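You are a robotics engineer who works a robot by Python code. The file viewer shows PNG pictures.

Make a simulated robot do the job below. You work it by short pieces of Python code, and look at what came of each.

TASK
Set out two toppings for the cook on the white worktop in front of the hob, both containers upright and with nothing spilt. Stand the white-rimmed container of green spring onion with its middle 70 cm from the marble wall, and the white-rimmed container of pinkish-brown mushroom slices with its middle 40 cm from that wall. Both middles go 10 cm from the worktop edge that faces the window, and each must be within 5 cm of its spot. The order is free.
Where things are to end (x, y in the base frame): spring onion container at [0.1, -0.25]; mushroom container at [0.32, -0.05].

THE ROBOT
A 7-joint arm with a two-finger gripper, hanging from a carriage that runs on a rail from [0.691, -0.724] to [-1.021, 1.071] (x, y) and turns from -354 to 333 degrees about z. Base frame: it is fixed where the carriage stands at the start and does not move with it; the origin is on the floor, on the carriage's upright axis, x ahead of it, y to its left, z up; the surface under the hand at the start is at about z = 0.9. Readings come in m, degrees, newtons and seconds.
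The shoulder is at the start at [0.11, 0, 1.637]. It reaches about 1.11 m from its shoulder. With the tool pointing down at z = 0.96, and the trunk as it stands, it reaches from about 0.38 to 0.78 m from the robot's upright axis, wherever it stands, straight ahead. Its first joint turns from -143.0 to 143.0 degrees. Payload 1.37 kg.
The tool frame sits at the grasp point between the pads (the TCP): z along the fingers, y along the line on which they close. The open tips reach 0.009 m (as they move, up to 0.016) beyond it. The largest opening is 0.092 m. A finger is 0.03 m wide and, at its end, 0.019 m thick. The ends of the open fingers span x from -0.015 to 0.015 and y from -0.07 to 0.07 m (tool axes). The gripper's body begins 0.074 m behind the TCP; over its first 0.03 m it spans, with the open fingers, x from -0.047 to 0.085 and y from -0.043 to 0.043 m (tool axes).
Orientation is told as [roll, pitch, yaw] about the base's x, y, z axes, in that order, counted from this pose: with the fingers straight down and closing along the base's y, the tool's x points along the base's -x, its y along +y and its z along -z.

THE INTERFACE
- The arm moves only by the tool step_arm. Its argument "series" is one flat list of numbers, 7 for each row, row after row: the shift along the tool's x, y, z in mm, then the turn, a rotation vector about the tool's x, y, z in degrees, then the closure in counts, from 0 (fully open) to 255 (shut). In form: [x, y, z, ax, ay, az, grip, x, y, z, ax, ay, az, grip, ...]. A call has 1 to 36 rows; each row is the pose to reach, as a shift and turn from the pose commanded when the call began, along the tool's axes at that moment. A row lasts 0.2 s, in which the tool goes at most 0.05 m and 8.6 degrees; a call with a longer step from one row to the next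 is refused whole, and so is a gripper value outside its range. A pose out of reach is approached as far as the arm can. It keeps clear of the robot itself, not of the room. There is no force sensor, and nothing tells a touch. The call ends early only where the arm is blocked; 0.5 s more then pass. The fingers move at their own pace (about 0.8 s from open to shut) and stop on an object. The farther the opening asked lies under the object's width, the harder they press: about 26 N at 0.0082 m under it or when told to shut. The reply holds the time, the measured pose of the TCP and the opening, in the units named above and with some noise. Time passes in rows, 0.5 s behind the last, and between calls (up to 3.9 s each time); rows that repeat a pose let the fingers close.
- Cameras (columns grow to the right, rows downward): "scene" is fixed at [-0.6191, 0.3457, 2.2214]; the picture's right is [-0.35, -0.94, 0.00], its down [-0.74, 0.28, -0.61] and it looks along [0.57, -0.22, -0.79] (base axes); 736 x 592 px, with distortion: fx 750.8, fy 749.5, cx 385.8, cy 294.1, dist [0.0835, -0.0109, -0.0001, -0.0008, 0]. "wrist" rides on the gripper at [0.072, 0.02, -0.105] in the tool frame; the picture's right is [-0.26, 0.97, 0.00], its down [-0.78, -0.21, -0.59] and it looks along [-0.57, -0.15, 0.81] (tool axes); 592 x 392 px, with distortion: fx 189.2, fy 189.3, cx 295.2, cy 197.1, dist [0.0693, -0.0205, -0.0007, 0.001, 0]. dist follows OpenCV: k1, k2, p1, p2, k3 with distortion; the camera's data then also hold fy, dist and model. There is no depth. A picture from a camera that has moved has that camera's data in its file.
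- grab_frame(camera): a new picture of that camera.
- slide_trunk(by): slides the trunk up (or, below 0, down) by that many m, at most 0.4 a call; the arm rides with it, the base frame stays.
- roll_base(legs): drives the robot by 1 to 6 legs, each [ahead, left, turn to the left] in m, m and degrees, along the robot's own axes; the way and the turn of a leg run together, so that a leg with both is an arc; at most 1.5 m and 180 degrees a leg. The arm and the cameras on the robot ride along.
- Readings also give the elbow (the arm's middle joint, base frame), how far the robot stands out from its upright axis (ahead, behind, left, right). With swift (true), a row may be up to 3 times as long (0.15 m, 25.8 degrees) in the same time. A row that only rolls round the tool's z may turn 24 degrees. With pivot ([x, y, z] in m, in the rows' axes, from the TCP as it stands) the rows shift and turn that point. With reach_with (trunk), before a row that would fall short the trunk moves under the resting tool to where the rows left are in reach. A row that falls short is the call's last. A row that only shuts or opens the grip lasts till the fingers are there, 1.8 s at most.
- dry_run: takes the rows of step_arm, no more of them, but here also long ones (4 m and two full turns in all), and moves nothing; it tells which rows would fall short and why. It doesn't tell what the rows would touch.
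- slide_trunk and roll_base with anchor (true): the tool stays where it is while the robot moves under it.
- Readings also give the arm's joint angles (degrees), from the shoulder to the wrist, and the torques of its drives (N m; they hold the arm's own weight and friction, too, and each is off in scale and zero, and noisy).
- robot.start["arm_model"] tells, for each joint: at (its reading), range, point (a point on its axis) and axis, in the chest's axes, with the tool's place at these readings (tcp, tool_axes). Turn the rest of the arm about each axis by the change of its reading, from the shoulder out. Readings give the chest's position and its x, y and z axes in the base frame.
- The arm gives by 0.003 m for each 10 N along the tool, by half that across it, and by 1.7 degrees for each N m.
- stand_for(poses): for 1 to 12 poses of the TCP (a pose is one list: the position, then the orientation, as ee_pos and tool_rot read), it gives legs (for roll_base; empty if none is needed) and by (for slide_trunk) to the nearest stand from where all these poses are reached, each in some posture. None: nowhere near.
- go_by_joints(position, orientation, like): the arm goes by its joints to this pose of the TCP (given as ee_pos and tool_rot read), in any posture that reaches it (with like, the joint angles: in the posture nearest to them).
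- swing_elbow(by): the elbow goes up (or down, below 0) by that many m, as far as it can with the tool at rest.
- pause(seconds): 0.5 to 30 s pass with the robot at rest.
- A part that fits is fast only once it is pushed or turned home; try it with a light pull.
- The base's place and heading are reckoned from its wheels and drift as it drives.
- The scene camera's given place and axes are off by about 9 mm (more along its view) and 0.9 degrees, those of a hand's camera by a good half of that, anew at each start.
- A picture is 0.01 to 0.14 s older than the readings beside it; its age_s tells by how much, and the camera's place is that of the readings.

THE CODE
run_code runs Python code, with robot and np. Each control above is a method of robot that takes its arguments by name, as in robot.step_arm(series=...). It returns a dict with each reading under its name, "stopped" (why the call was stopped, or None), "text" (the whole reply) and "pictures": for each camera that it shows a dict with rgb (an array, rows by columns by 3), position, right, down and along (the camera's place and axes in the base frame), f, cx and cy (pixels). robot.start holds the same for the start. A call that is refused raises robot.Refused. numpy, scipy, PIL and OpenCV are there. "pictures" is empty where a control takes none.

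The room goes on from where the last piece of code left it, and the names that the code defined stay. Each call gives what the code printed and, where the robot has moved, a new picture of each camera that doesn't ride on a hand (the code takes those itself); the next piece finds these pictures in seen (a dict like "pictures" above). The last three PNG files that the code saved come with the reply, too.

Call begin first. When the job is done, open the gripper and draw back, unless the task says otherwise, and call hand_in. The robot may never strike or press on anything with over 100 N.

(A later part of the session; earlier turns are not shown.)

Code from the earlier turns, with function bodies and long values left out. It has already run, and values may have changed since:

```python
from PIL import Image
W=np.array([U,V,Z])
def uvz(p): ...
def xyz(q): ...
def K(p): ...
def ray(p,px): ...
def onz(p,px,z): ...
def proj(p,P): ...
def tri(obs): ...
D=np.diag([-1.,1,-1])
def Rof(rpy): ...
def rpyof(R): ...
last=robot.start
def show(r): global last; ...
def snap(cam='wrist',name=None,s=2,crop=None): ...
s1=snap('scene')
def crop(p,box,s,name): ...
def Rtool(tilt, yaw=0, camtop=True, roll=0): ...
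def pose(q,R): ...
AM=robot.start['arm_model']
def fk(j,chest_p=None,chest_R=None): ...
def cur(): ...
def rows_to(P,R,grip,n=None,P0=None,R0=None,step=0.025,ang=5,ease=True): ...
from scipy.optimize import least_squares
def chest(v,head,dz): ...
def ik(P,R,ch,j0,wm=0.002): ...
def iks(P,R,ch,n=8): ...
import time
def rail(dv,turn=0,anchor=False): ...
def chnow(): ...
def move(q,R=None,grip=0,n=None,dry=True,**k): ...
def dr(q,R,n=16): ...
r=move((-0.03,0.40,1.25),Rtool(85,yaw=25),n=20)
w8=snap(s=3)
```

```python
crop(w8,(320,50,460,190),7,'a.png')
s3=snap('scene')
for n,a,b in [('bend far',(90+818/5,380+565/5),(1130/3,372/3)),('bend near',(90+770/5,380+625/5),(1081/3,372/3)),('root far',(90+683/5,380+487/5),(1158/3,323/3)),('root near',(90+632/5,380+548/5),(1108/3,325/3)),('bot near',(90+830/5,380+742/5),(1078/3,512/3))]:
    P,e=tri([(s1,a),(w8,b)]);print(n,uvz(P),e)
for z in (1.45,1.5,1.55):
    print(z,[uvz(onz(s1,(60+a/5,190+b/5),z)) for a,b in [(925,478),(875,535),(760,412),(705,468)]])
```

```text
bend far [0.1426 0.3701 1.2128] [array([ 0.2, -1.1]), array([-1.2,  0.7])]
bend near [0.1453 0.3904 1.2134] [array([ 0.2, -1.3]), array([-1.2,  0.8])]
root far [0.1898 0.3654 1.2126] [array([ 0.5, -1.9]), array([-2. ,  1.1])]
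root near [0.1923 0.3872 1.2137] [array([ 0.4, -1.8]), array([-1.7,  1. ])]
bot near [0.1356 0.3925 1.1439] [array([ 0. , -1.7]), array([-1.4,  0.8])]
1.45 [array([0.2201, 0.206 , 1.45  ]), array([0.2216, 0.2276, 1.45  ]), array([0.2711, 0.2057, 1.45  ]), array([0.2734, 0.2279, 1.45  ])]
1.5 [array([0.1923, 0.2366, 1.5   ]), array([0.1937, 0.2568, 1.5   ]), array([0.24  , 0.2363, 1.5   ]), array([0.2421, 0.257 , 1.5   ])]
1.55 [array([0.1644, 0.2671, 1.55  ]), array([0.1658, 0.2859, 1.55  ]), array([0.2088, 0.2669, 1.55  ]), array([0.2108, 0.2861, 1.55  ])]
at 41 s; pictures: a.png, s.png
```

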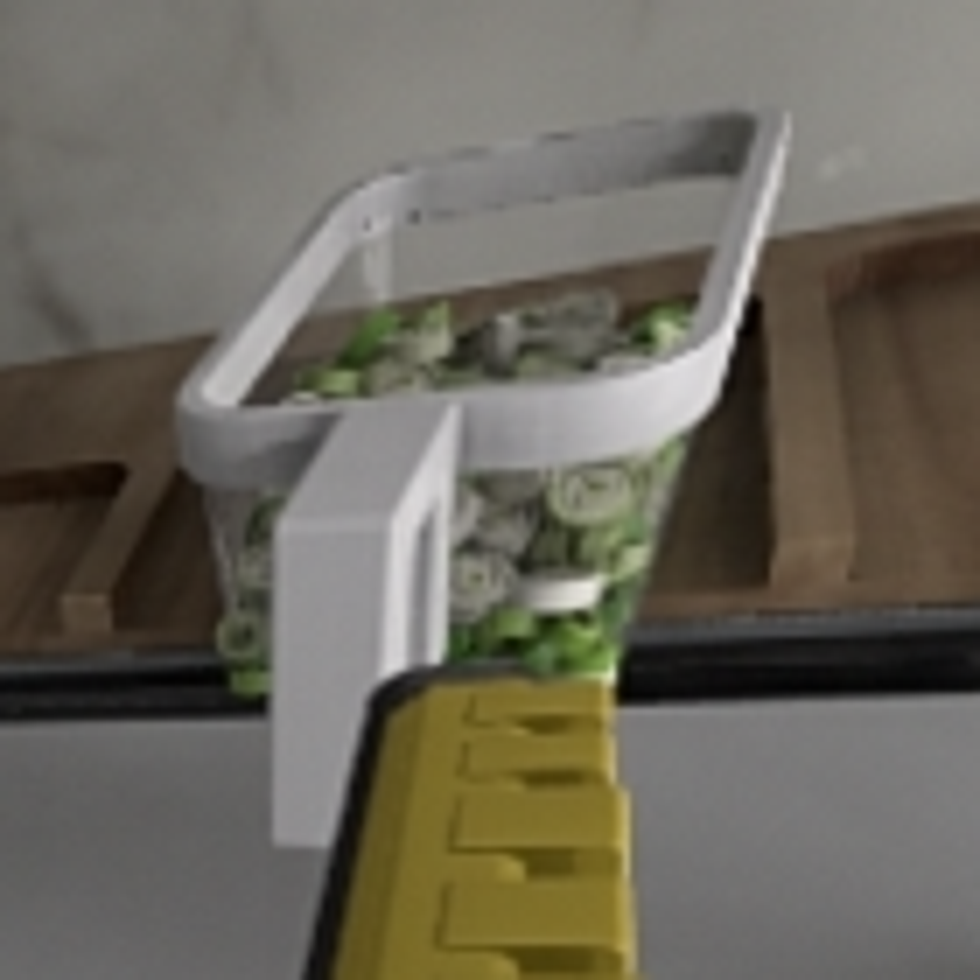

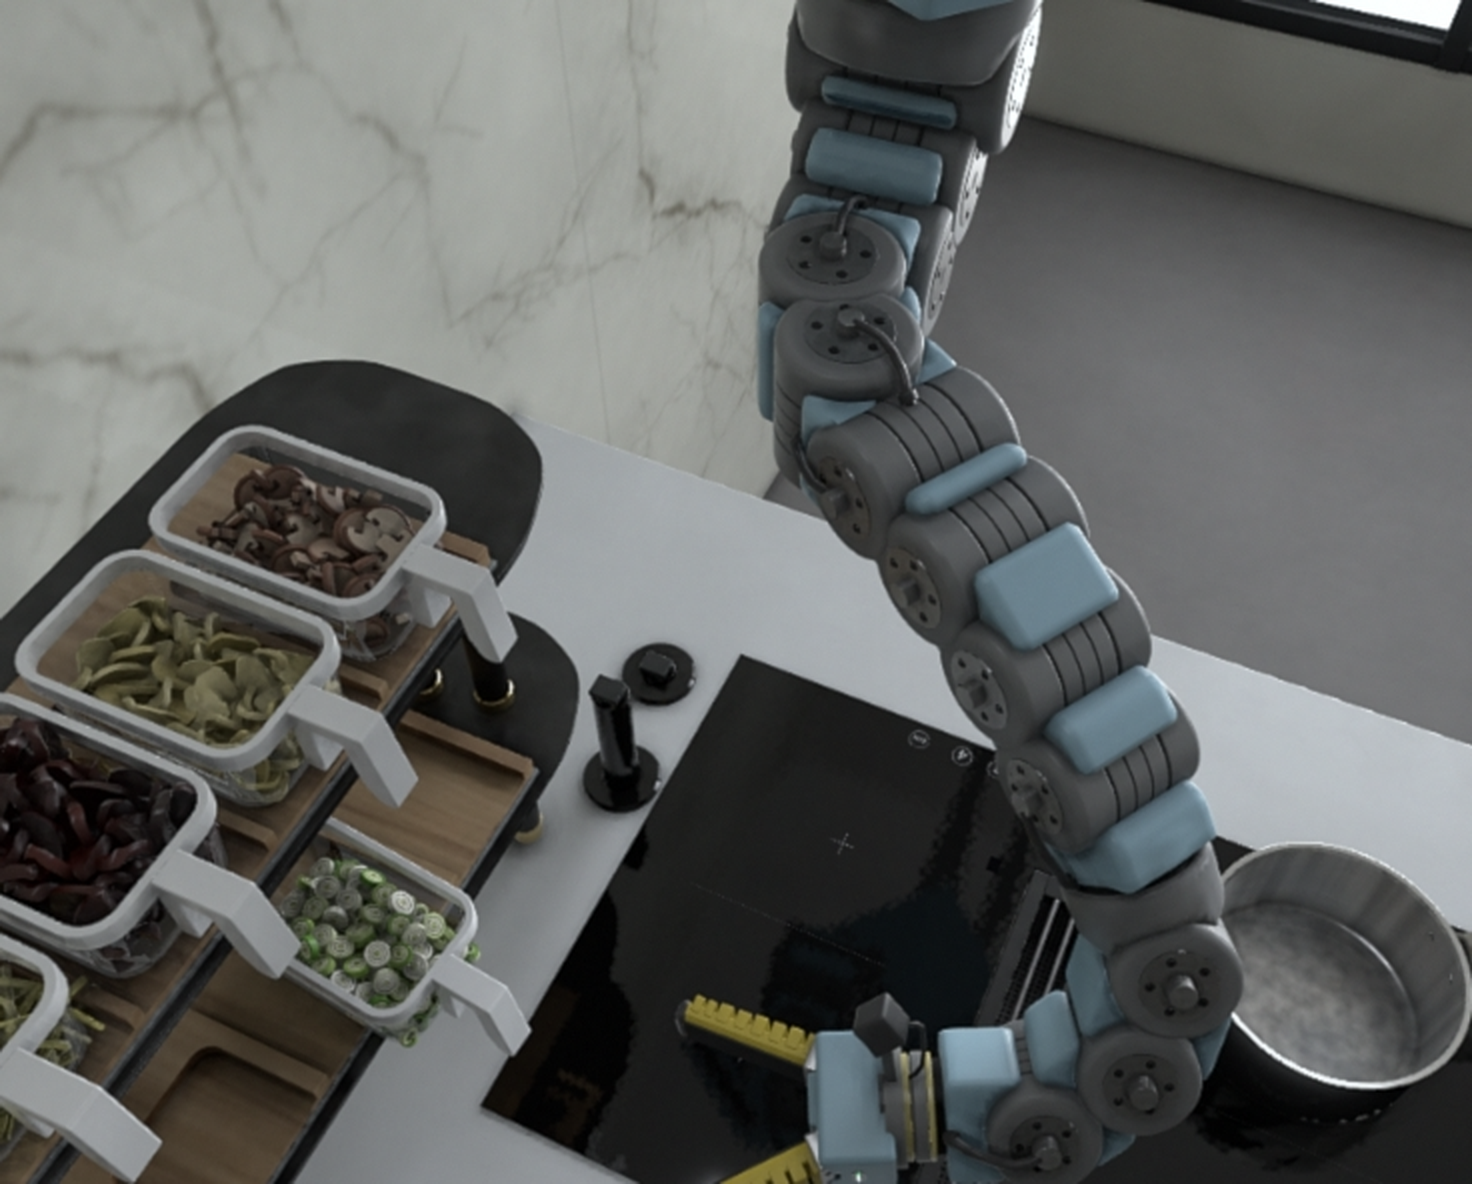

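```python
for q,t,y in [((0.06,0.27,1.19),80,50),((0.03,0.28,1.2),80,45),((0.04,0.30,1.2),80,40)]:
    r=move(q,Rtool(t,yaw=y),n=18)
    if r: break
w9=snap(s=3)
```

```text
DRY would fall short: row 6, 7, 8, 9, 10, 11, 12, 13, 14, 15, 16, 17, 18 (row 6: joint 3, 4 at its end (1 is at the shoulder); short by 0.003 m and 1.0 degrees; another posture of the arm reaches the last pose; with reach_with the robot looks for a place from which the rows are in reach)
DRY would fall short: row 7, 8, 9, 10, 11, 12, 13, 14, 15, 16, 17, 18 (row 7: joint 3, 4 at its end (1 is at the shoulder); short by 0.003 m and 1.0 degrees; another posture of the arm reaches the last pose; with reach_with the robot looks for a place from which the rows are in reach)
DRY would fall short: row 8, 9, 10, 11, 12, 13, 14, 15, 16, 17, 18 (row 8: joint 3, 4 at its end (1 is at the shoulder); short by 0.005 m and 1.0 degrees; another posture of the arm reaches the last pose; with reach_with the robot looks for a place from which the rows are in reach)
at 41 s; pictures: scene, w.png
```

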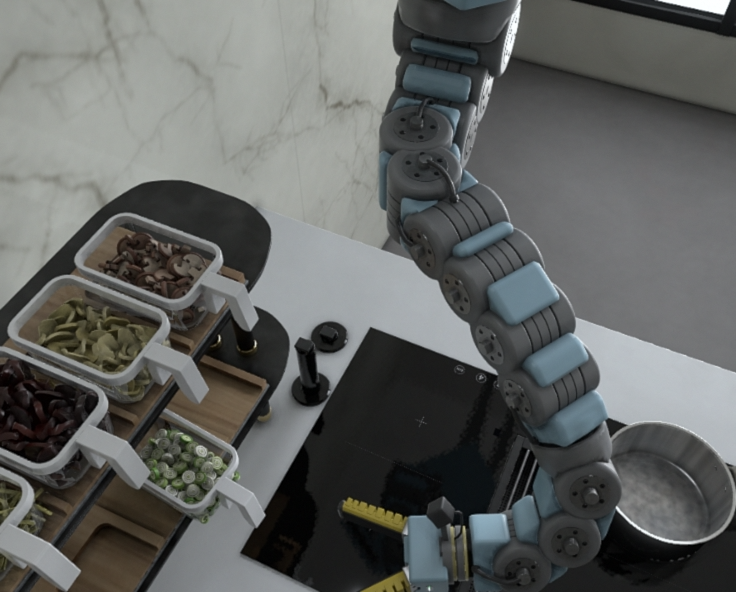

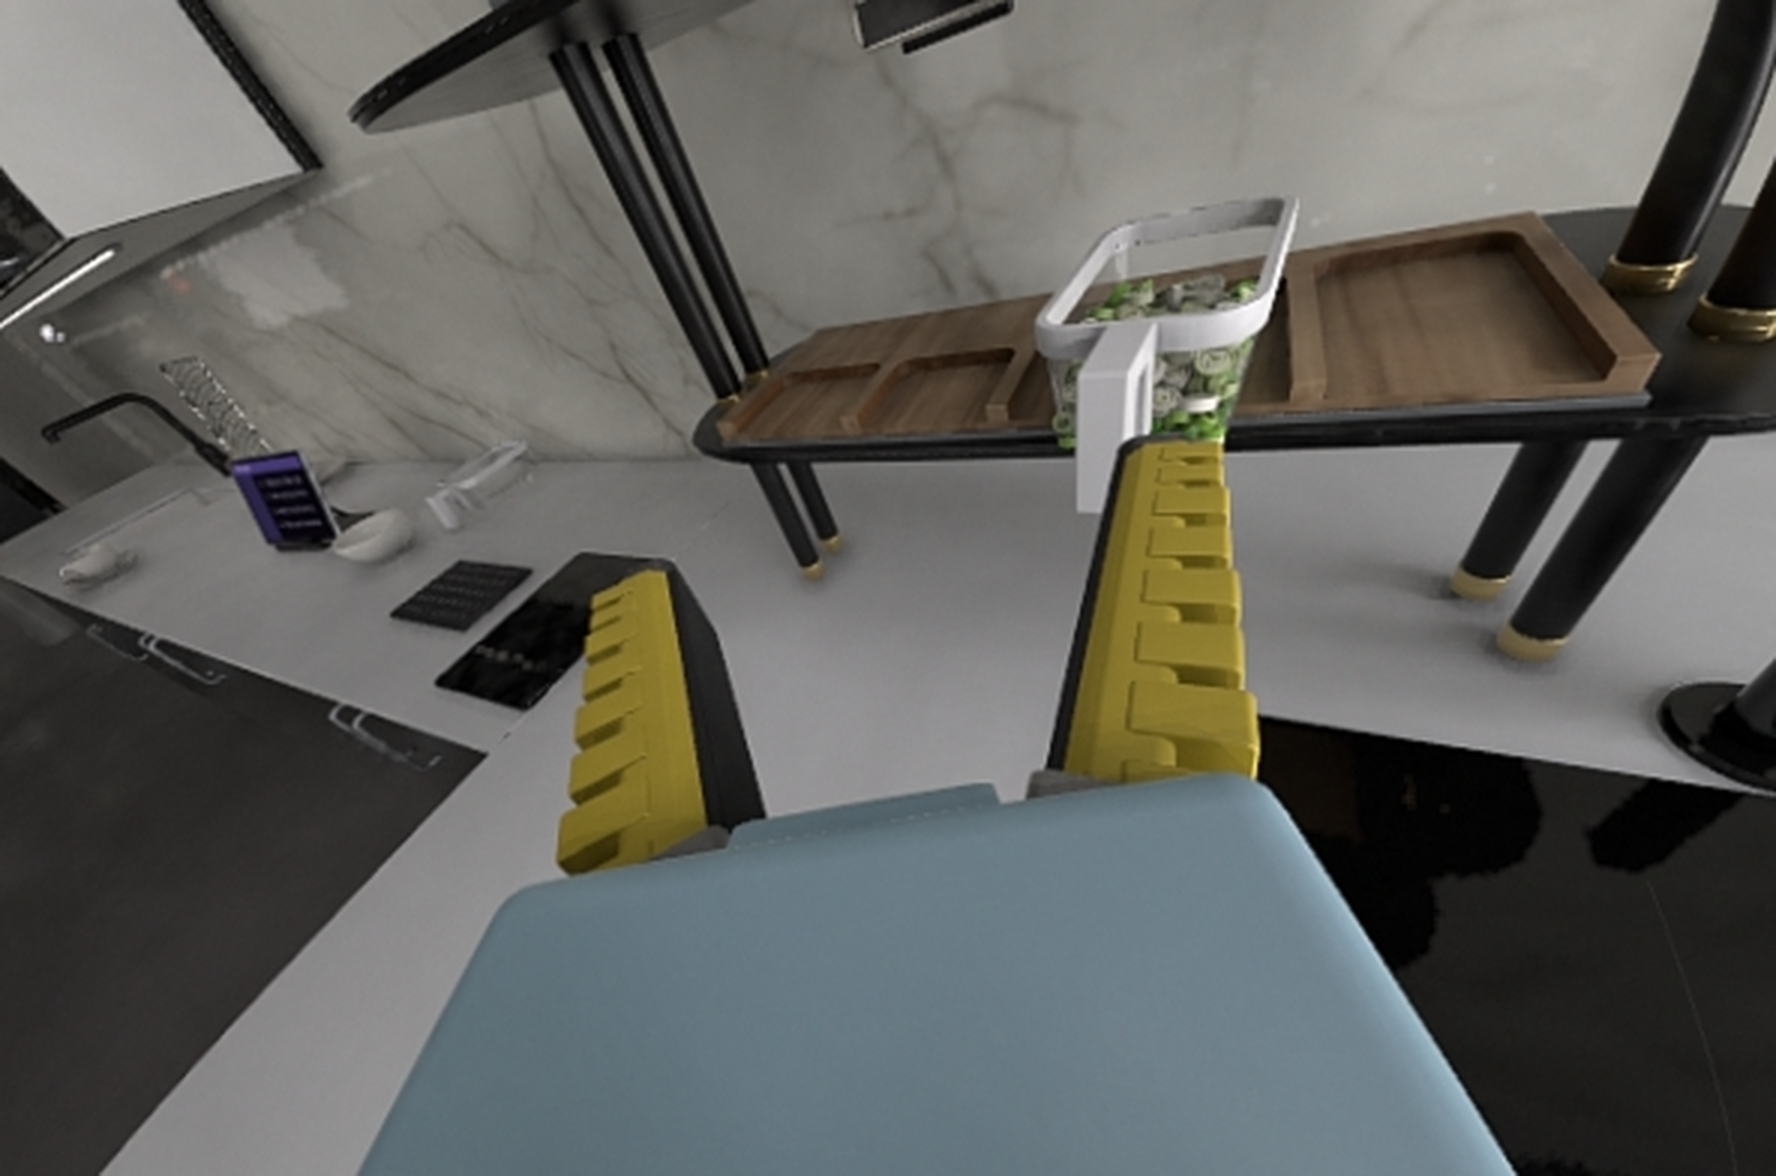

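```python
def grip(g,n=1):
    r=robot.step_arm(series=[0,0,0,0,0,0,g]*n);show(r);return r
move((-0.03,0.38,1.28),Rtool(85,yaw=20),n=6)
ims=[];wims=[]
for g in (0,128,195,255):
    grip(g,2)
    s=robot.grab_frame(camera='scene')['pictures']['scene'];w=robot.grab_frame(camera='wrist')['pictures']['wrist']
    c=proj(s,cur()[0])[0].astype(int)
    ims.append(np.array(Image.fromarray(s['rgb']).crop((c[0]-30,c[1]-70,c[0]+130,c[1]+70)).resize((640,560),Image.BICUBIC)))
    wims.append(np.array(Image.fromarray(w['rgb']).crop((170,110,450,320)).resize((840,630),Image.BICUBIC)))
Image.fromarray(np.vstack([np.hstack(ims[:2]),np.hstack(ims[2:])])).save('a.png')
Image.fromarray(np.vstack([np.hstack(wims[:2]),np.hstack(wims[2:])])).save('b.png')
```

```text
stopped None t 42.8 uvz [-0.0309  0.3814  1.2809] rot [-1.5, 84.8, -118.1] grip 0.0915
 joints [-47.9, 31.8, -28.9, -12.2, -51.5, -36.9, -36.3] elbow [-0.1927  0.1795  1.4832] base [0.1718, -0.1797, 89.8] trunk [-0.547, 0.034]
stopped None t 43.3 uvz [-0.0308  0.3814  1.2809] rot [-1.6, 84.9, -118.2] grip 0.0915
 joints [-47.9, 31.8, -28.9, -12.2, -51.6, -37.0, -36.3] elbow [-0.1927  0.1795  1.4832] base [0.1718, -0.1797, 89.8] trunk [-0.547, 0.034]
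stopped None t 44.3 uvz [-0.0308  0.3814  1.2808] rot [-1.5, 84.9, -118.2] grip 0.0464
 joints [-47.9, 31.8, -28.9, -12.2, -51.6, -37.0, -36.3] elbow [-0.1927  0.1795  1.4832] base [0.1718, -0.1797, 89.8] trunk [-0.547, 0.034]
stopped None t 45.1 uvz [-0.0307  0.3814  1.2808] rot [-1.5, 84.9, -118.2] grip 0.023
 joints [-47.9, 31.8, -28.9, -12.2, -51.6, -37.0, -36.3] elbow [-0.1927  0.1795  1.4832] base [0.1718, -0.1797, 89.8] trunk [-0.547, 0.034]
stopped None t 45.9 uvz [-0.0307  0.3814  1.2807] rot [-1.4, 84.9, -118.1] grip 0.0001
 joints [-47.9, 31.8, -28.9, -12.2, -51.6, -37.0, -36.3] elbow [-0.1927  0.1795  1.4832] base [0.1718, -0.1797, 89.8] trunk [-0.547, 0.034]
at 46 s; pictures: scene, a.png, b.png
```

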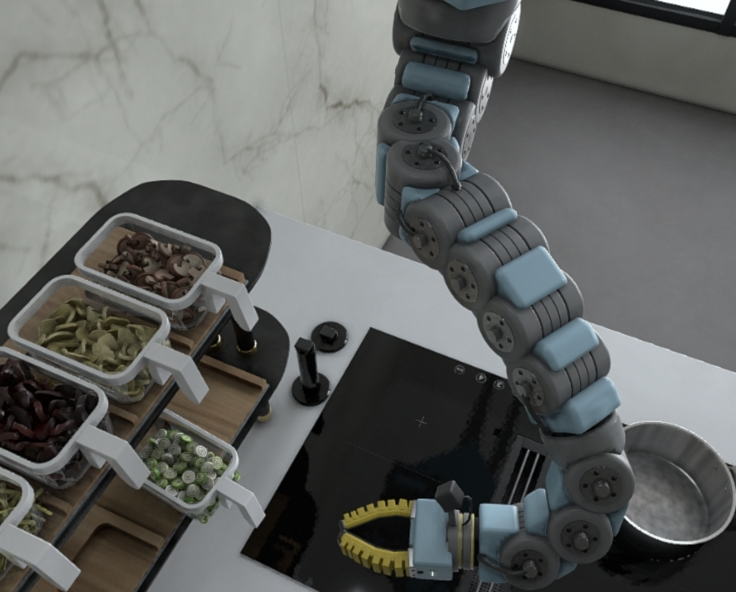

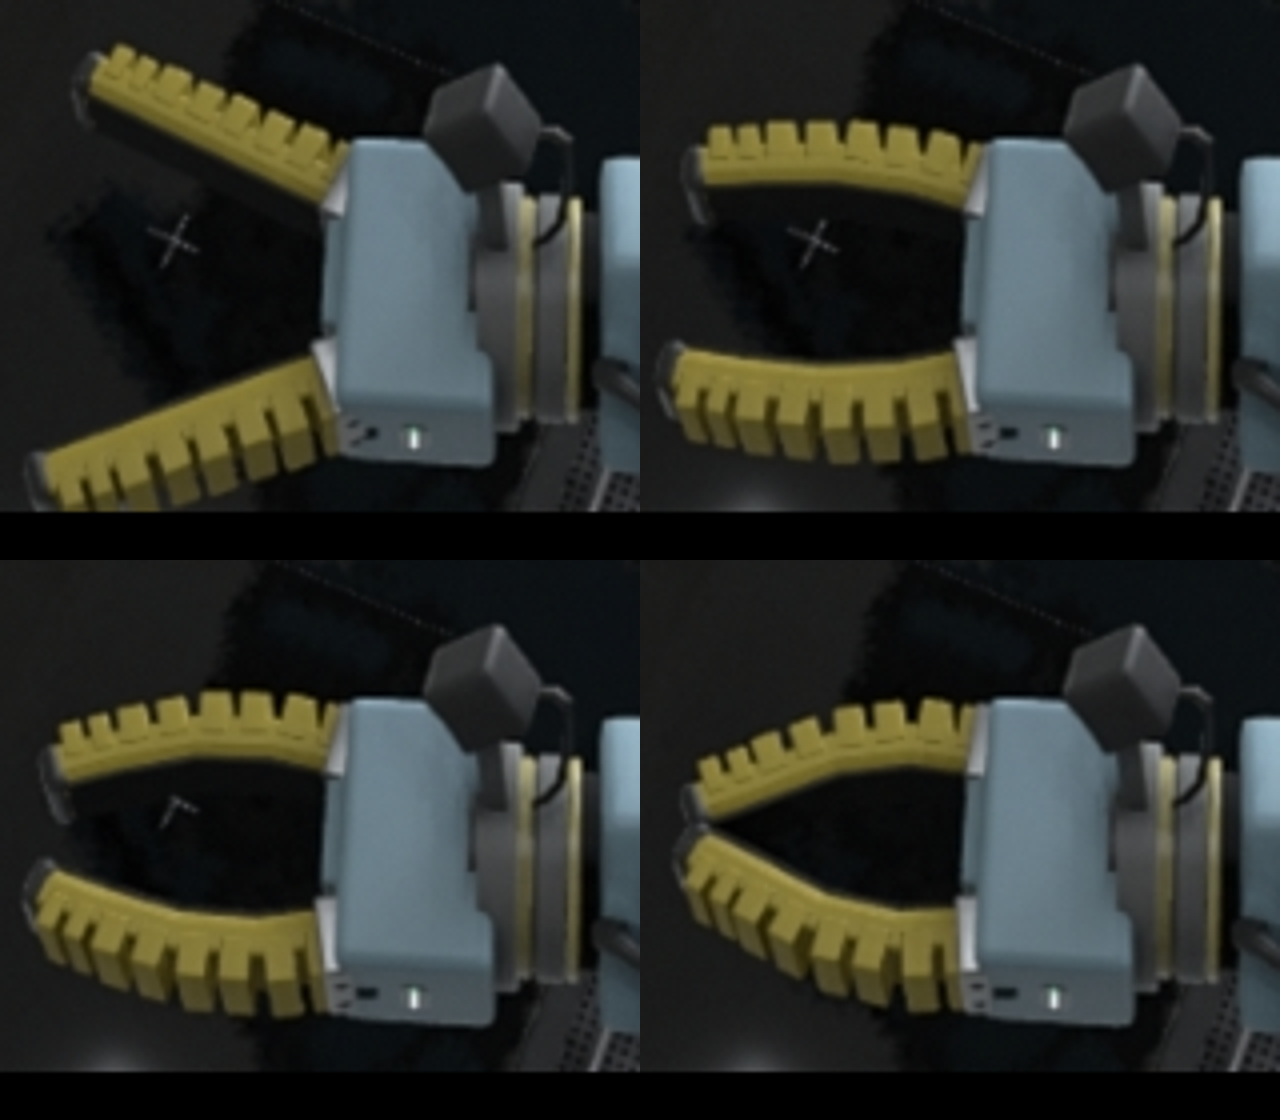

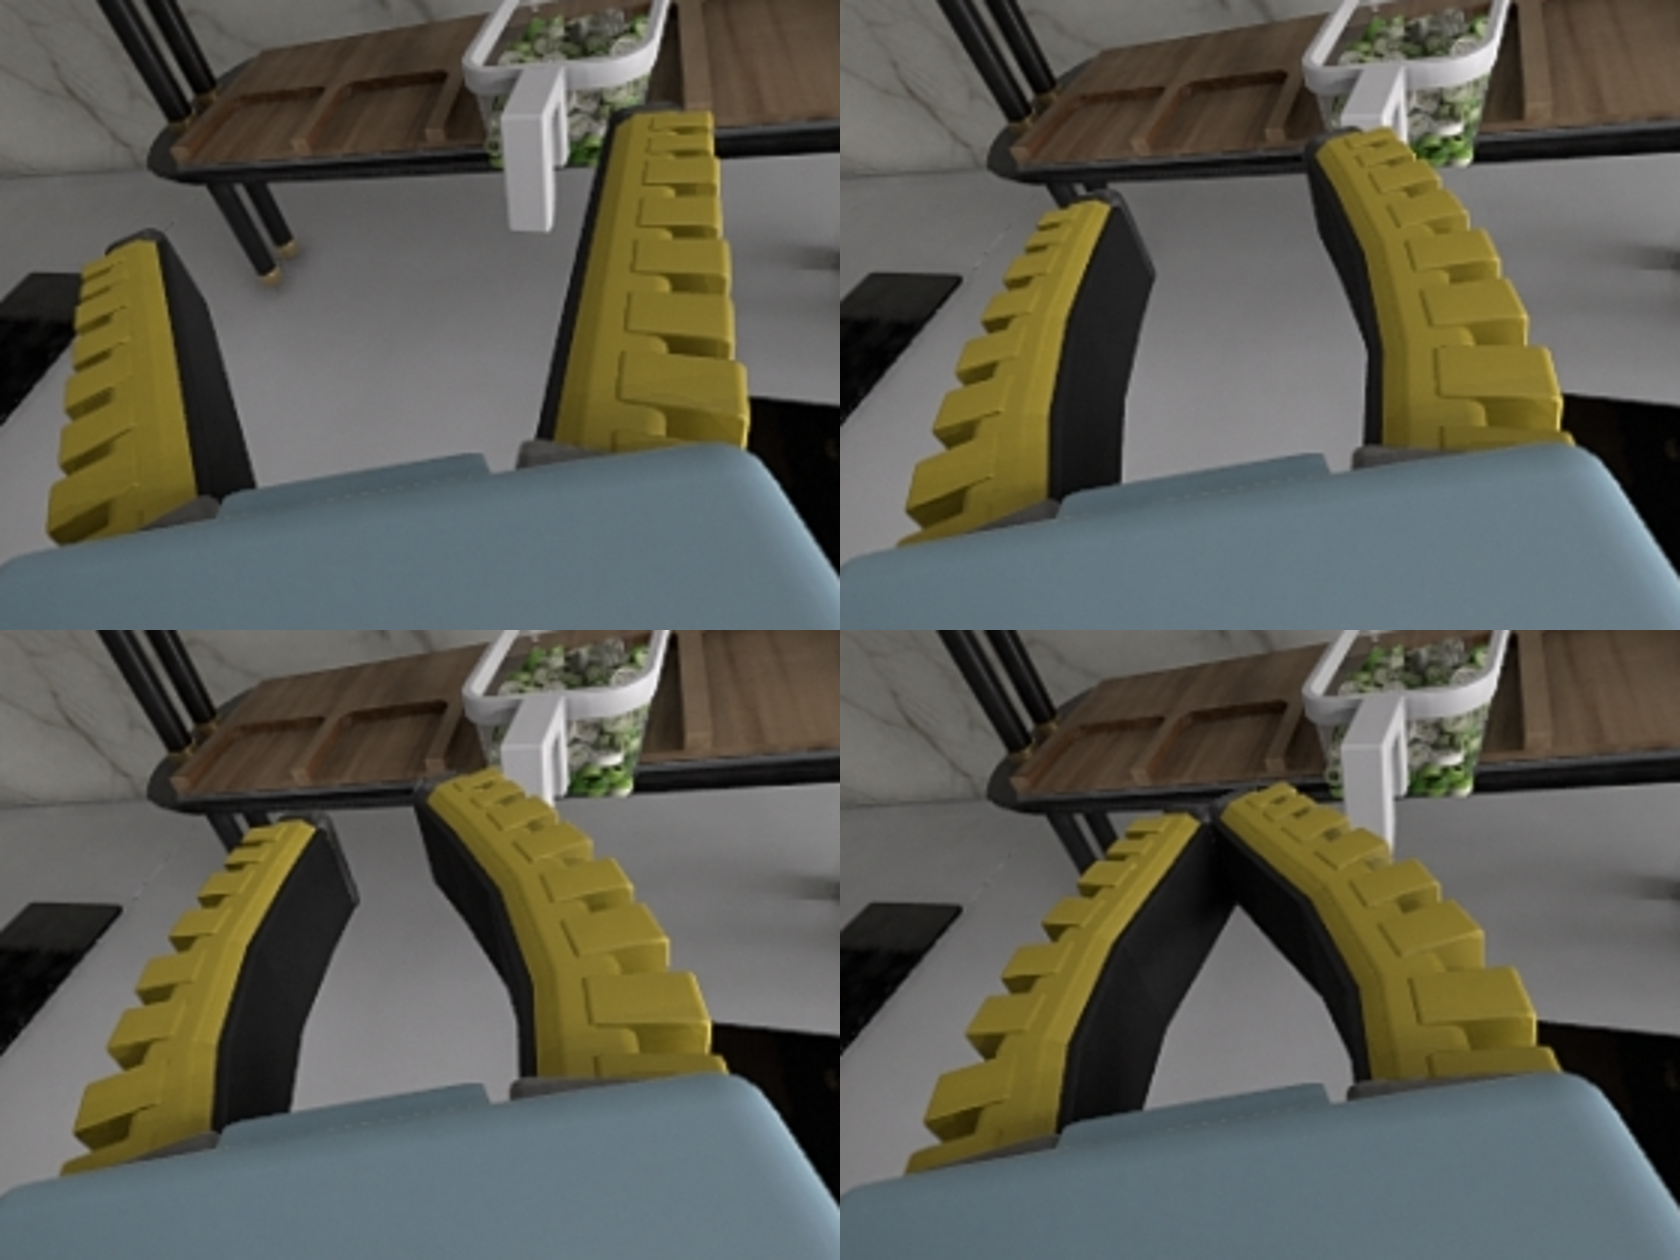

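```python
grip(0)
def rx(a): c,s=np.cos(a),np.sin(a);return np.array([[1,0,0],[0,c,-s],[0,s,c]])
def ry(a): c,s=np.cos(a),np.sin(a);return np.array([[c,0,s],[0,1,0],[-s,0,c]])
def rz(a): c,s=np.cos(a),np.sin(a);return np.array([[c,-s,0],[s,c,0],[0,0,1]])
def chain(j,L):
    a=np.radians(j);p=np.array([0.11,0,0.085]);R=rz(-a[0]);pts=[p]
    def adv(l):
        nonlocal p
        p=p-R[:,2]*l;pts.append(p)
    adv(L[0])
    for k in range(3): R=R@ry(-a[1]);adv(L[1] if k<2 else L[2])
    for k in range(2): R=R@rx(a[2]*S3);adv(L[3] if k<1 else L[4])
    for k in range(4): R=R@ry(-a[3]);adv(L[5] if k<3 else L[6])
    R=R@rz(-a[4])
    for k in range(3): R=R@ry(-a[5]);adv(L[7] if k<2 else L[8])
    R=R@rz(-a[6])
    return np.array(pts),R
for S3 in (1,-1):
    pts,R=chain(AM['at'],[.1,.07,.07,.07,.07,.07,.1,.06,.15]);print(S3,pts[-1],R)
```

```text
stopped None t 46.9 uvz [-0.0307  0.3814  1.2806] rot [-1.2, 84.9, -117.9] grip 0.092
 joints [-47.9, 31.8, -28.9, -12.2, -51.6, -37.0, -36.3] elbow [-0.1927  0.1795  1.4832] base [0.1718, -0.1797, 89.8] trunk [-0.547, 0.034]
1 [ 0.0393  0.6737 -0.0733] [[ 0.4865  0.7879  0.3776]
 [-0.8393  0.5415 -0.0484]
 [-0.2426 -0.2933  0.9247]]
-1 [-0.3602  0.4655 -0.0929] [[ 1.      0.     -0.0005]
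 [-0.      1.      0.0002]
 [ 0.0005 -0.0002  1.    ]]
at 47 s; pictures: scene
```

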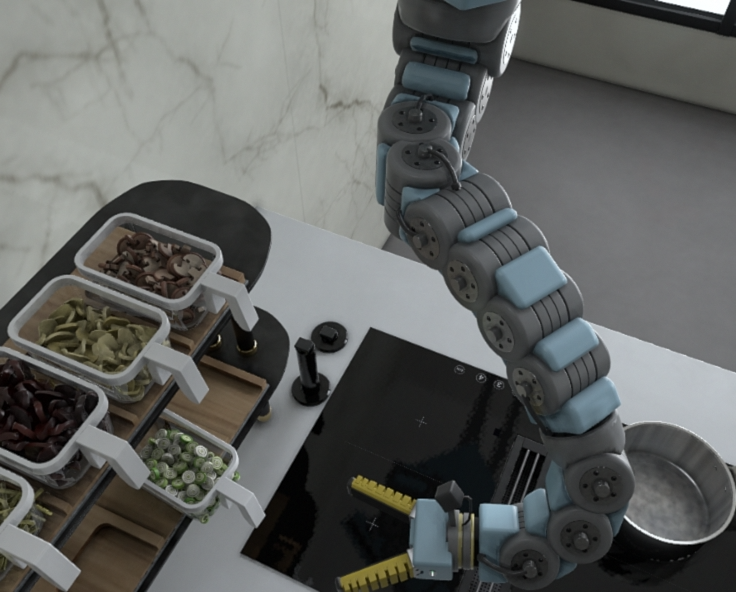

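```python
S3=-1
log=[([-79.0,29.3,-15.5,3.6,26.7,-35.7,170.8],[-0.5576,0.0658,1.327],-0.562),
([-51.1,34.1,-29.8,0.7,38.1,-34.3,170.9],[-0.4762,0.0962,1.3679],-0.562),
([-48.9,31.9,-18.8,-1.3,3.7,-29.8,95.8],[-0.3013,0.4207,1.2662],-0.553),
([-30.4,30.2,-22.1,-0.6,0.5,-29.3,-59.2],[-0.149,0.4801,1.2295],-0.553),
([-24.6,23.4,-17.1,6.1,39.1,-32.3,-86.6],[-0.22,0.4497,1.2702],-0.553),
([-32.8,30.8,-12.4,2.3,62.2,-33.7,-82.8],[-0.2703,0.4485,1.4594],-0.549),
([-37.6,35.1,-19.9,-5.3,10.2,-26.9,-59.6],[-0.1801,0.4725,1.2702],-0.549),
([-48.8,30.3,-27.0,-12.4,-59.6,-35.6,-35.4],[-0.0314,0.3986,1.2502],-0.547),
([-47.9,31.8,-28.9,-12.2,-51.6,-37.0,-36.3],[-0.0307,0.3814,1.2806],-0.547)]
def res(L):
    out=[]
    for j,q,d in log:
        out+=list(rz(np.radians(89.8))@chain(j,L)[0][-1]+[0.1711,-0.1817,1.5523-0.469-d]-xyz(q))
    pts,_=chain(AM['at'],L)
    out+=list(pts[-1]-AM['tcp'])
    out+=list(pts[1:4].mean(0)-AM['point'][1])+list(pts[4:6].mean(0)-AM['point'][2])+list(pts[6:10].mean(0)-AM['point'][3])+list(pts[10:13].mean(0)-AM['point'][5])
    return np.array(out)
s=least_squares(res,[.1,.07,.07,.07,.07,.07,.1,.06,.15]);LL=s.x;print(LL,np.abs(s.fun).max(),s.fun[-15:])
def fk(j,chest_p=None,chest_R=None):
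    if chest_p is None: chest_p,chest_R=chnow()
    pts,R=chain(j,LL)
    return pts@chest_R.T+chest_p,chest_R@R@D
print(fk(last['joint angles'])[0]@W.T)
```

```text
[ 0.0552  0.0957  0.0994 -0.0486  0.168   0.0685  0.0822  0.0733  0.2022] 0.04272945028261935 [-0.0089  0.0186 -0.0132  0.0138 -0.0351  0.0427  0.0267 -0.0007 -0.0213
  0.0406 -0.0161 -0.0392  0.0367 -0.0117  0.0187]
[[ 0.0771 -0.1698  1.7168]
 [ 0.0771 -0.1698  1.6616]
 [ 0.0735 -0.1195  1.5803]
 [ 0.0675 -0.034   1.5378]
 [ 0.0606  0.0646  1.5471]
 [ 0.087   0.024   1.5431]
 [-0.061   0.103   1.5515]
 [-0.1201  0.1358  1.5405]
 [-0.1752  0.1678  1.5154]
 [-0.224   0.1974  1.4776]
 [-0.2721  0.2287  1.4187]
 [-0.272   0.2733  1.3605]
 [-0.2289  0.3166  1.3201]
 [-0.0394  0.3847  1.3025]]
at 47 s; pictures: none, as the robot has not moved
```

```python
def res(L):
    out=[]
    for j,q,d in log:
        out+=list(rz(np.radians(89.8))@chain(j,L)[0][-1]+[0.1711,-0.1817,1.5523-0.469-d]-xyz(q))
    pts,_=chain(AM['at'],L)
    out+=list(pts[-1]-AM['tcp'])
    out+=list(pts[3]-AM['point'][1])+list(pts[5]-AM['point'][2])+list(pts[9]-AM['point'][3])+list(pts[12]-AM['point'][5])
    return np.array(out)
s=least_squares(res,[.1,.07,.07,.07,.07,.07,.1,.06,.15]);LL=s.x;print(LL,np.abs(s.fun).max(),s.fun[-15:])
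print(fk(last['joint angles'])[0]@W.T)
t=time.time()
def rep(name,q,R,vs,dzs,head=90,n=6):
  for v in vs:
    for dz in dzs:
        ch=chest(v,head,dz)
        o=iks(xyz(q),R,ch,n)
        print(name,v,dz,[np.round(j).astype(int).tolist() for j in o[:3]])
rep('mush',(0.21,0.27,1.5),Rtool(85),(-0.15,-0.3,-0.45,-0.6),(0.1,0))
rep('onion',(0.18,0.38,1.19),Rtool(85),(-0.1,-0.25,-0.4),(0.1,-0.1,-0.25))
print(time.time()-t)
```

```text
[0.0874 0.0677 0.074  0.0635 0.0719 0.0673 0.1297 0.0671 0.215 ] 0.008954451064234314 [ 0.0011  0.001  -0.002   0.0003 -0.0007 -0.0019  0.001   0.0009 -0.0014
  0.0002  0.0016 -0.0013  0.0011  0.0011 -0.    ]
[[ 0.0771 -0.1698  1.7168]
 [ 0.0771 -0.1698  1.6294]
 [ 0.0746 -0.1342  1.5719]
 [ 0.0703 -0.0737  1.5418]
 [ 0.0652 -0.0002  1.5487]
 [ 0.0307  0.0528  1.554 ]
 [-0.0327  0.0866  1.5576]
 [-0.0907  0.1189  1.5467]
 [-0.1449  0.1503  1.5221]
 [-0.1928  0.1795  1.4849]
 [-0.2687  0.2288  1.392 ]
 [-0.2686  0.2697  1.3387]
 [-0.2291  0.3094  1.3017]
 [-0.0276  0.3818  1.2829]]
mush -0.15 0.1 [[-66, 8, -20, 33, 41, 27, 38], [-67, 8, -18, 33, -136, -28, -145]]
mush -0.15 0 [[-66, 13, -19, 33, 39, 26, 22], [-67, 13, -18, 33, -140, -26, -159]]
mush -0.3 0.1 [[-47, 13, -20, 23, 51, 31, 50], [-50, 13, -17, 24, -125, -32, -132]]
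mush -0.3 0 [[-48, 17, -19, 24, 51, 31, 37], [-50, 17, -17, 24, -126, -32, -144]]
mush -0.45 0.1 [[-92, 23, 23, 7, -72, -33, -103], [-69, 21, 7, 13, -85, -35, -113], [-58, 21, -1, 13, -94, -36, -114]]
mush -0.45 0 [[-88, 26, 21, 9, -79, -33, -115], [-70, 24, 8, 13, 93, 35, 57], [-57, 23, -2, 13, -97, -36, -124]]
mush -0.6 0.1 []
mush -0.6 0 []
onion -0.1 0.1 [[-39, 3, -23, 18, 51, 33, 96], [-117, 28, 33, -17, -80, -27, -21]]
onion -0.1 -0.1 [[-56, 6, -22, 27, 45, 31, 61], [-59, 6, -19, 27, -131, -32, -121]]
onion -0.1 -0.25 [[-62, 12, -18, 29, -136, -30, -144]]
onion -0.25 0.1 [[83, -17, -18, -2, -55, 33, 116], [-60, 14, -4, 9, -86, -37, -76], [-51, 14, -9, 9, 87, 37, 105]]
onion -0.25 -0.1 [[-43, 13, -18, 16, 61, 35, 71], [-48, 13, -15, 17, -115, -35, -110], [62, -11, -36, -10, 146, -39, -97]]
onion -0.25 -0.25 [[-50, 17, -14, 19, -118, -35, -130]]
onion -0.4 0.1 []
onion -0.4 -0.1 []
onion -0.4 -0.25 [[-70, 29, 6, 1, -85, -35, -93], [-69, 29, 6, 2, 95, 35, 87]]
7.993188142776489
at 47 s; pictures: none, as the robot has not moved
```

```python
def links(j=None,ch=None):
    if j is None: j=last['joint angles']
    return np.round((fk(j,*ch) if ch else fk(j))[0]@W.T,2)[[1,3,5,7,9,10,11,12,13]].tolist()
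for j in iks(*cur(),chnow(),10): print(np.round(j),links(j))
r=robot.swing_elbow(by=-0.15);show(r);print(links())
```

```text
[ 42. -18. -31.  -1. 129. -33. -75.] [[0.08, -0.17, 1.63], [0.02, -0.17, 1.51], [-0.09, -0.15, 1.44], [-0.15, -0.03, 1.4], [-0.22, 0.08, 1.36], [-0.28, 0.19, 1.33], [-0.27, 0.26, 1.31], [-0.23, 0.31, 1.3], [-0.03, 0.38, 1.28]]
[-55.  32. -25. -14. -51. -36. -34.] [[0.08, -0.17, 1.63], [0.06, -0.07, 1.54], [0.01, 0.05, 1.56], [-0.11, 0.12, 1.56], [-0.21, 0.18, 1.49], [-0.28, 0.23, 1.39], [-0.27, 0.27, 1.34], [-0.23, 0.31, 1.3], [-0.03, 0.38, 1.28]]
[-65.  13. -16.  13.  69.  37.  87.] [[0.08, -0.17, 1.63], [0.06, -0.13, 1.5], [0.01, -0.05, 1.4], [-0.08, 0.0, 1.32], [-0.18, 0.09, 1.29], [-0.27, 0.19, 1.3], [-0.27, 0.25, 1.3], [-0.23, 0.31, 1.3], [-0.03, 0.38, 1.28]]
[115. -13.  16. -13.  69. -37. -93.] [[0.08, -0.17, 1.63], [0.06, -0.13, 1.5], [0.01, -0.05, 1.4], [-0.08, 0.0, 1.32], [-0.18, 0.09, 1.29], [-0.27, 0.19, 1.3], [-0.27, 0.25, 1.3], [-0.23, 0.31, 1.3], [-0.03, 0.38, 1.28]]
[ -69.   13.  -13.   13. -107.  -37.  -94.] [[0.08, -0.17, 1.63], [0.06, -0.13, 1.5], [0.01, -0.06, 1.4], [-0.09, -0.0, 1.31], [-0.18, 0.09, 1.28], [-0.27, 0.19, 1.3], [-0.27, 0.25, 1.3], [-0.23, 0.31, 1.3], [-0.03, 0.38, 1.28]]
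stopped None t 47.6 uvz [-0.0306  0.3814  1.2806] rot [-1.5, 84.8, -118.2] grip 0.092
 joints [-44.9, 31.6, -30.7, -11.5, -51.9, -37.6, -37.7] elbow [-0.1895  0.1782  1.4806] base [0.1718, -0.1797, 89.8] trunk [-0.547, 0.034]
[[0.08, -0.17, 1.63], [0.08, -0.07, 1.54], [0.04, 0.05, 1.55], [-0.08, 0.12, 1.54], [-0.19, 0.18, 1.48], [-0.27, 0.23, 1.39], [-0.27, 0.27, 1.34], [-0.23, 0.31, 1.3], [-0.03, 0.38, 1.28]]
at 48 s; pictures: scene
```

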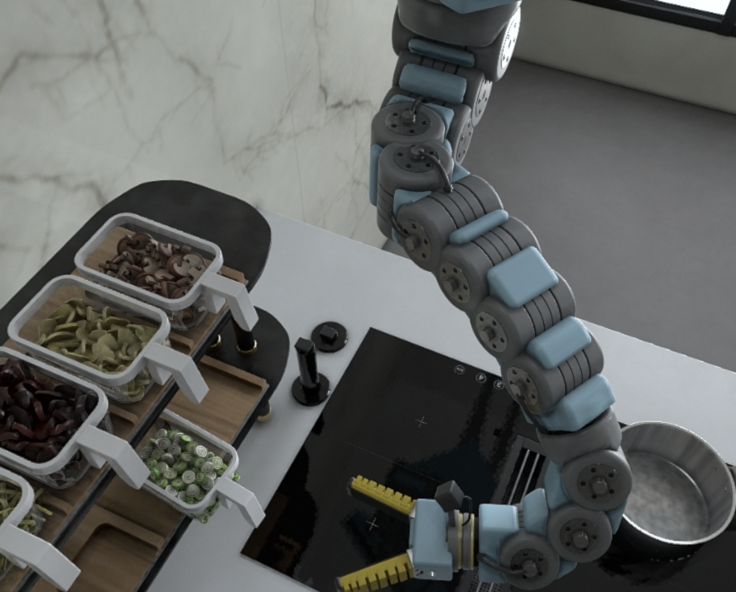

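```python
def jpath(j):
    j0=np.array(last['joint angles'])
    A=np.array([fk(j0+(j-j0)*s)[0]@W.T for s in np.linspace(0,1,11)])
    print('tcp',np.round(A[:,-1],2).tolist());print('links min',A[:,3:].min((0,1)),'max',A[:,3:].max((0,1)))
    return A
P=xyz((-0.08,0.36,1.28));R=Rtool(80,yaw=35)
j,e=ik(P,R,chnow(),np.array([-69,13,-13,13,-107,-37,-94.]));print(j,e);A=jpath(j)
```

```text
[ -72.6987    9.7148  -17.6228   18.4804 -112.8046  -31.9615 -104.9426] 0.00015071454869349844
tcp [[-0.03, 0.38, 1.28], [-0.09, 0.4, 1.25], [-0.15, 0.41, 1.24], [-0.19, 0.41, 1.23], [-0.22, 0.42, 1.23], [-0.23, 0.42, 1.23], [-0.22, 0.42, 1.23], [-0.2, 0.42, 1.24], [-0.17, 0.41, 1.25], [-0.13, 0.39, 1.26], [-0.08, 0.36, 1.28]]
links min [-0.3808 -0.1404  1.2254] max [0.0752 0.422  1.5518]
at 48 s; pictures: none, as the robot has not moved
```

```python
r=robot.go_by_joints(position=list(P),orientation=list(rpyof(R)),like=list(j));show(r);print(links())
w9=snap(s=3)
```

```text
stopped None t 52.3 uvz [-0.0791  0.3594  1.2808] rot [-0.8, 79.8, -102.0] grip 0.092
 joints [-70.2, 9.3, -19.4, 18.3, -115.4, -31.4, -103.7] elbow [-0.1955  0.0087  1.2814] base [0.1718, -0.1797, 89.8] trunk [-0.547, 0.034]
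[[0.08, -0.17, 1.63], [0.06, -0.14, 1.5], [0.02, -0.09, 1.38], [-0.09, -0.07, 1.29], [-0.2, 0.01, 1.27], [-0.27, 0.11, 1.31], [-0.28, 0.18, 1.32], [-0.25, 0.24, 1.31], [-0.08, 0.36, 1.28]]
at 52 s; pictures: scene, w.png
```

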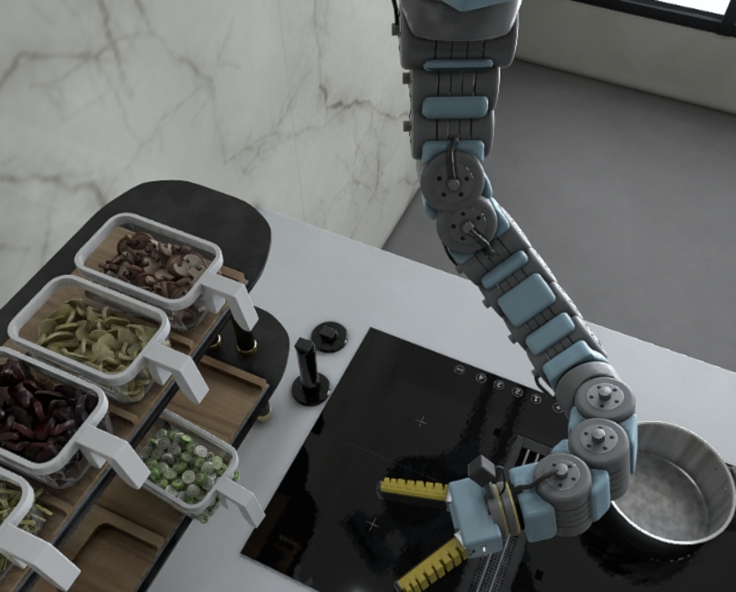

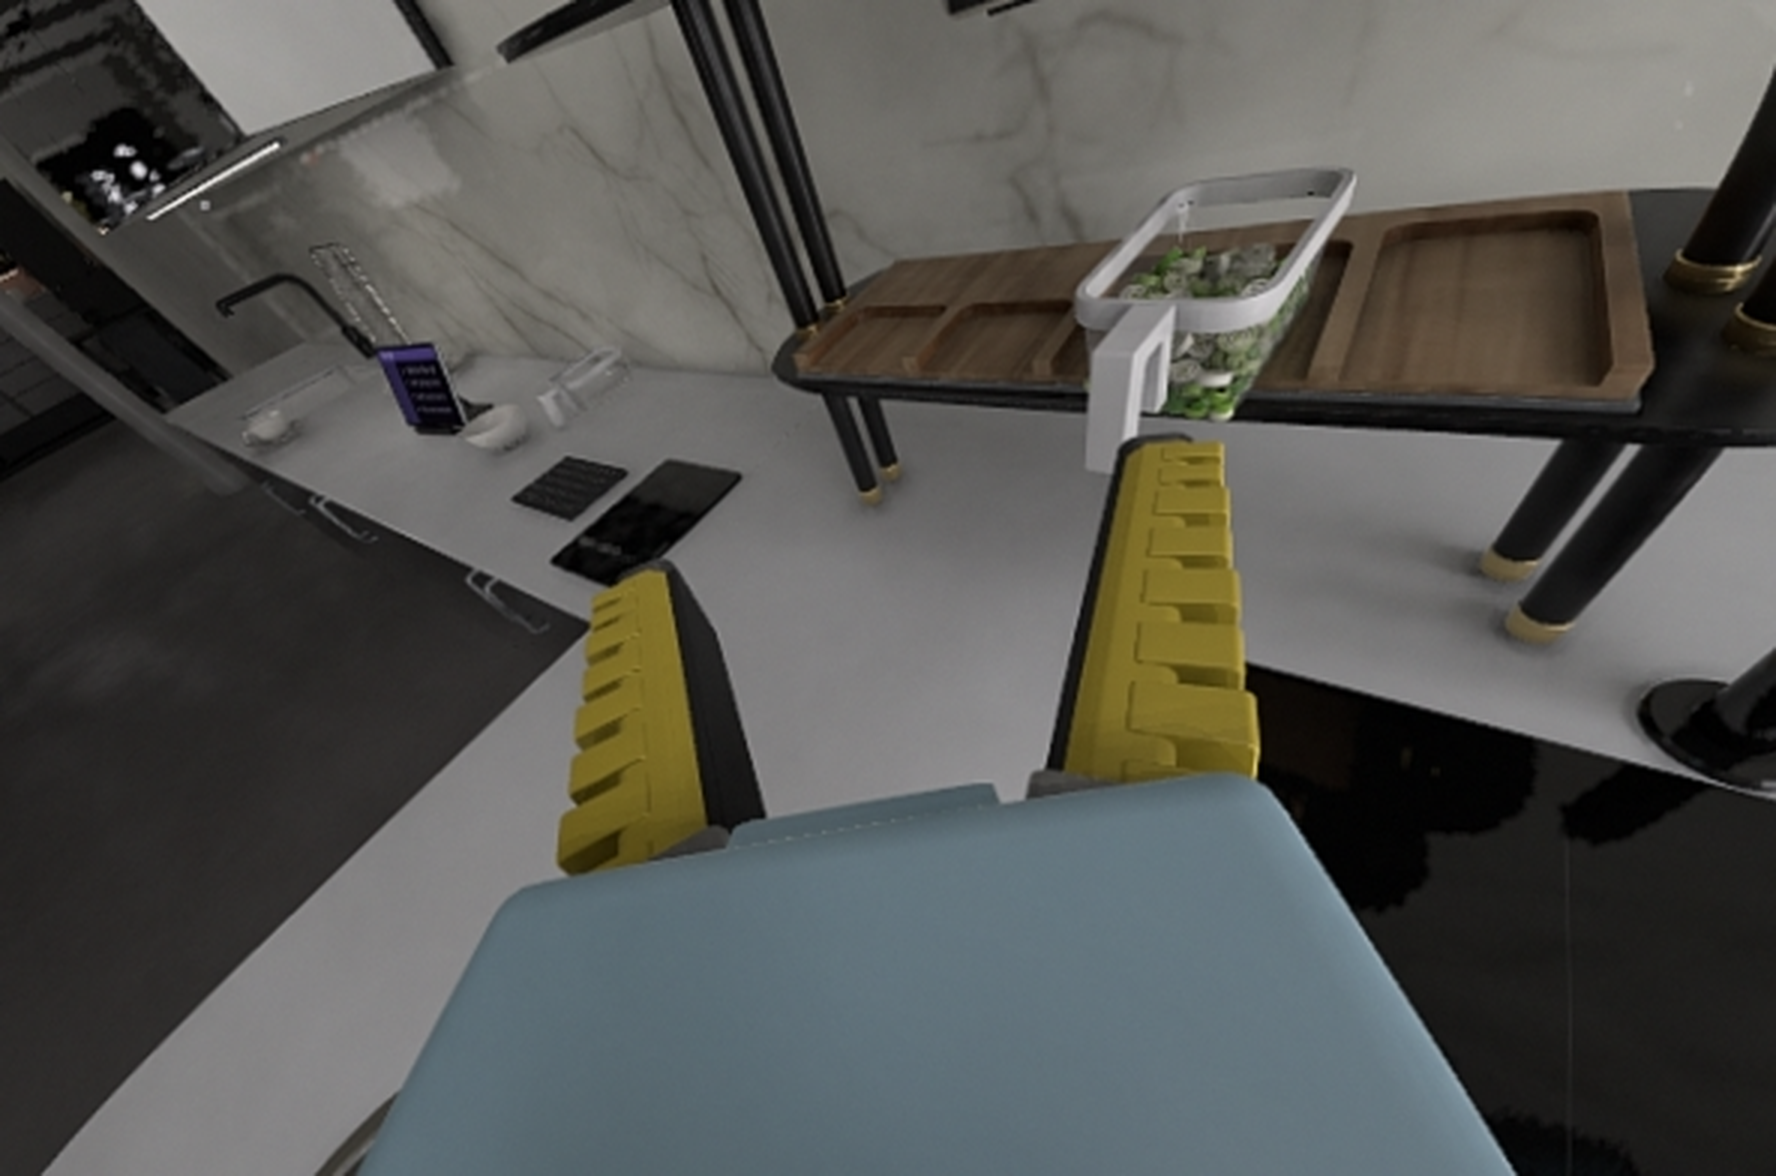

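```python
def pred(q,R):
    j,e=ik(xyz(q),R,chnow(),np.array(last['joint angles']));print('pred',np.round(j),round(e,4),links(j));return j
q=(0.08,0.30,1.15);R=Rtool(85,yaw=45)
pred(q,R)
r=move(q,R,n=16);print(links())
w10=snap(s=3)
```

```text
pred [ -69.   -1.  -11.   24. -105.  -22.  -96.] 0.0 [[0.08, -0.17, 1.63], [0.08, -0.17, 1.49], [0.07, -0.19, 1.36], [0.02, -0.19, 1.23], [-0.05, -0.1, 1.16], [-0.1, 0.02, 1.17], [-0.1, 0.09, 1.17], [-0.07, 0.15, 1.17], [0.08, 0.3, 1.15]]
stopped None t 56.0 uvz [0.08   0.2992 1.1507] rot [1.4, 85.2, -90.0] grip 0.092
 joints [-67.3, -1.5, -11.6, 24.3, -106.9, -22.0, -94.5] elbow [-0.0527 -0.1005  1.1685] base [0.1718, -0.1797, 89.8] trunk [-0.547, 0.034]
[[0.08, -0.17, 1.63], [0.08, -0.18, 1.49], [0.07, -0.19, 1.36], [0.02, -0.19, 1.23], [-0.05, -0.1, 1.16], [-0.1, 0.02, 1.17], [-0.1, 0.08, 1.17], [-0.07, 0.15, 1.16], [0.08, 0.3, 1.15]]
at 56 s; pictures: scene, w.png
```

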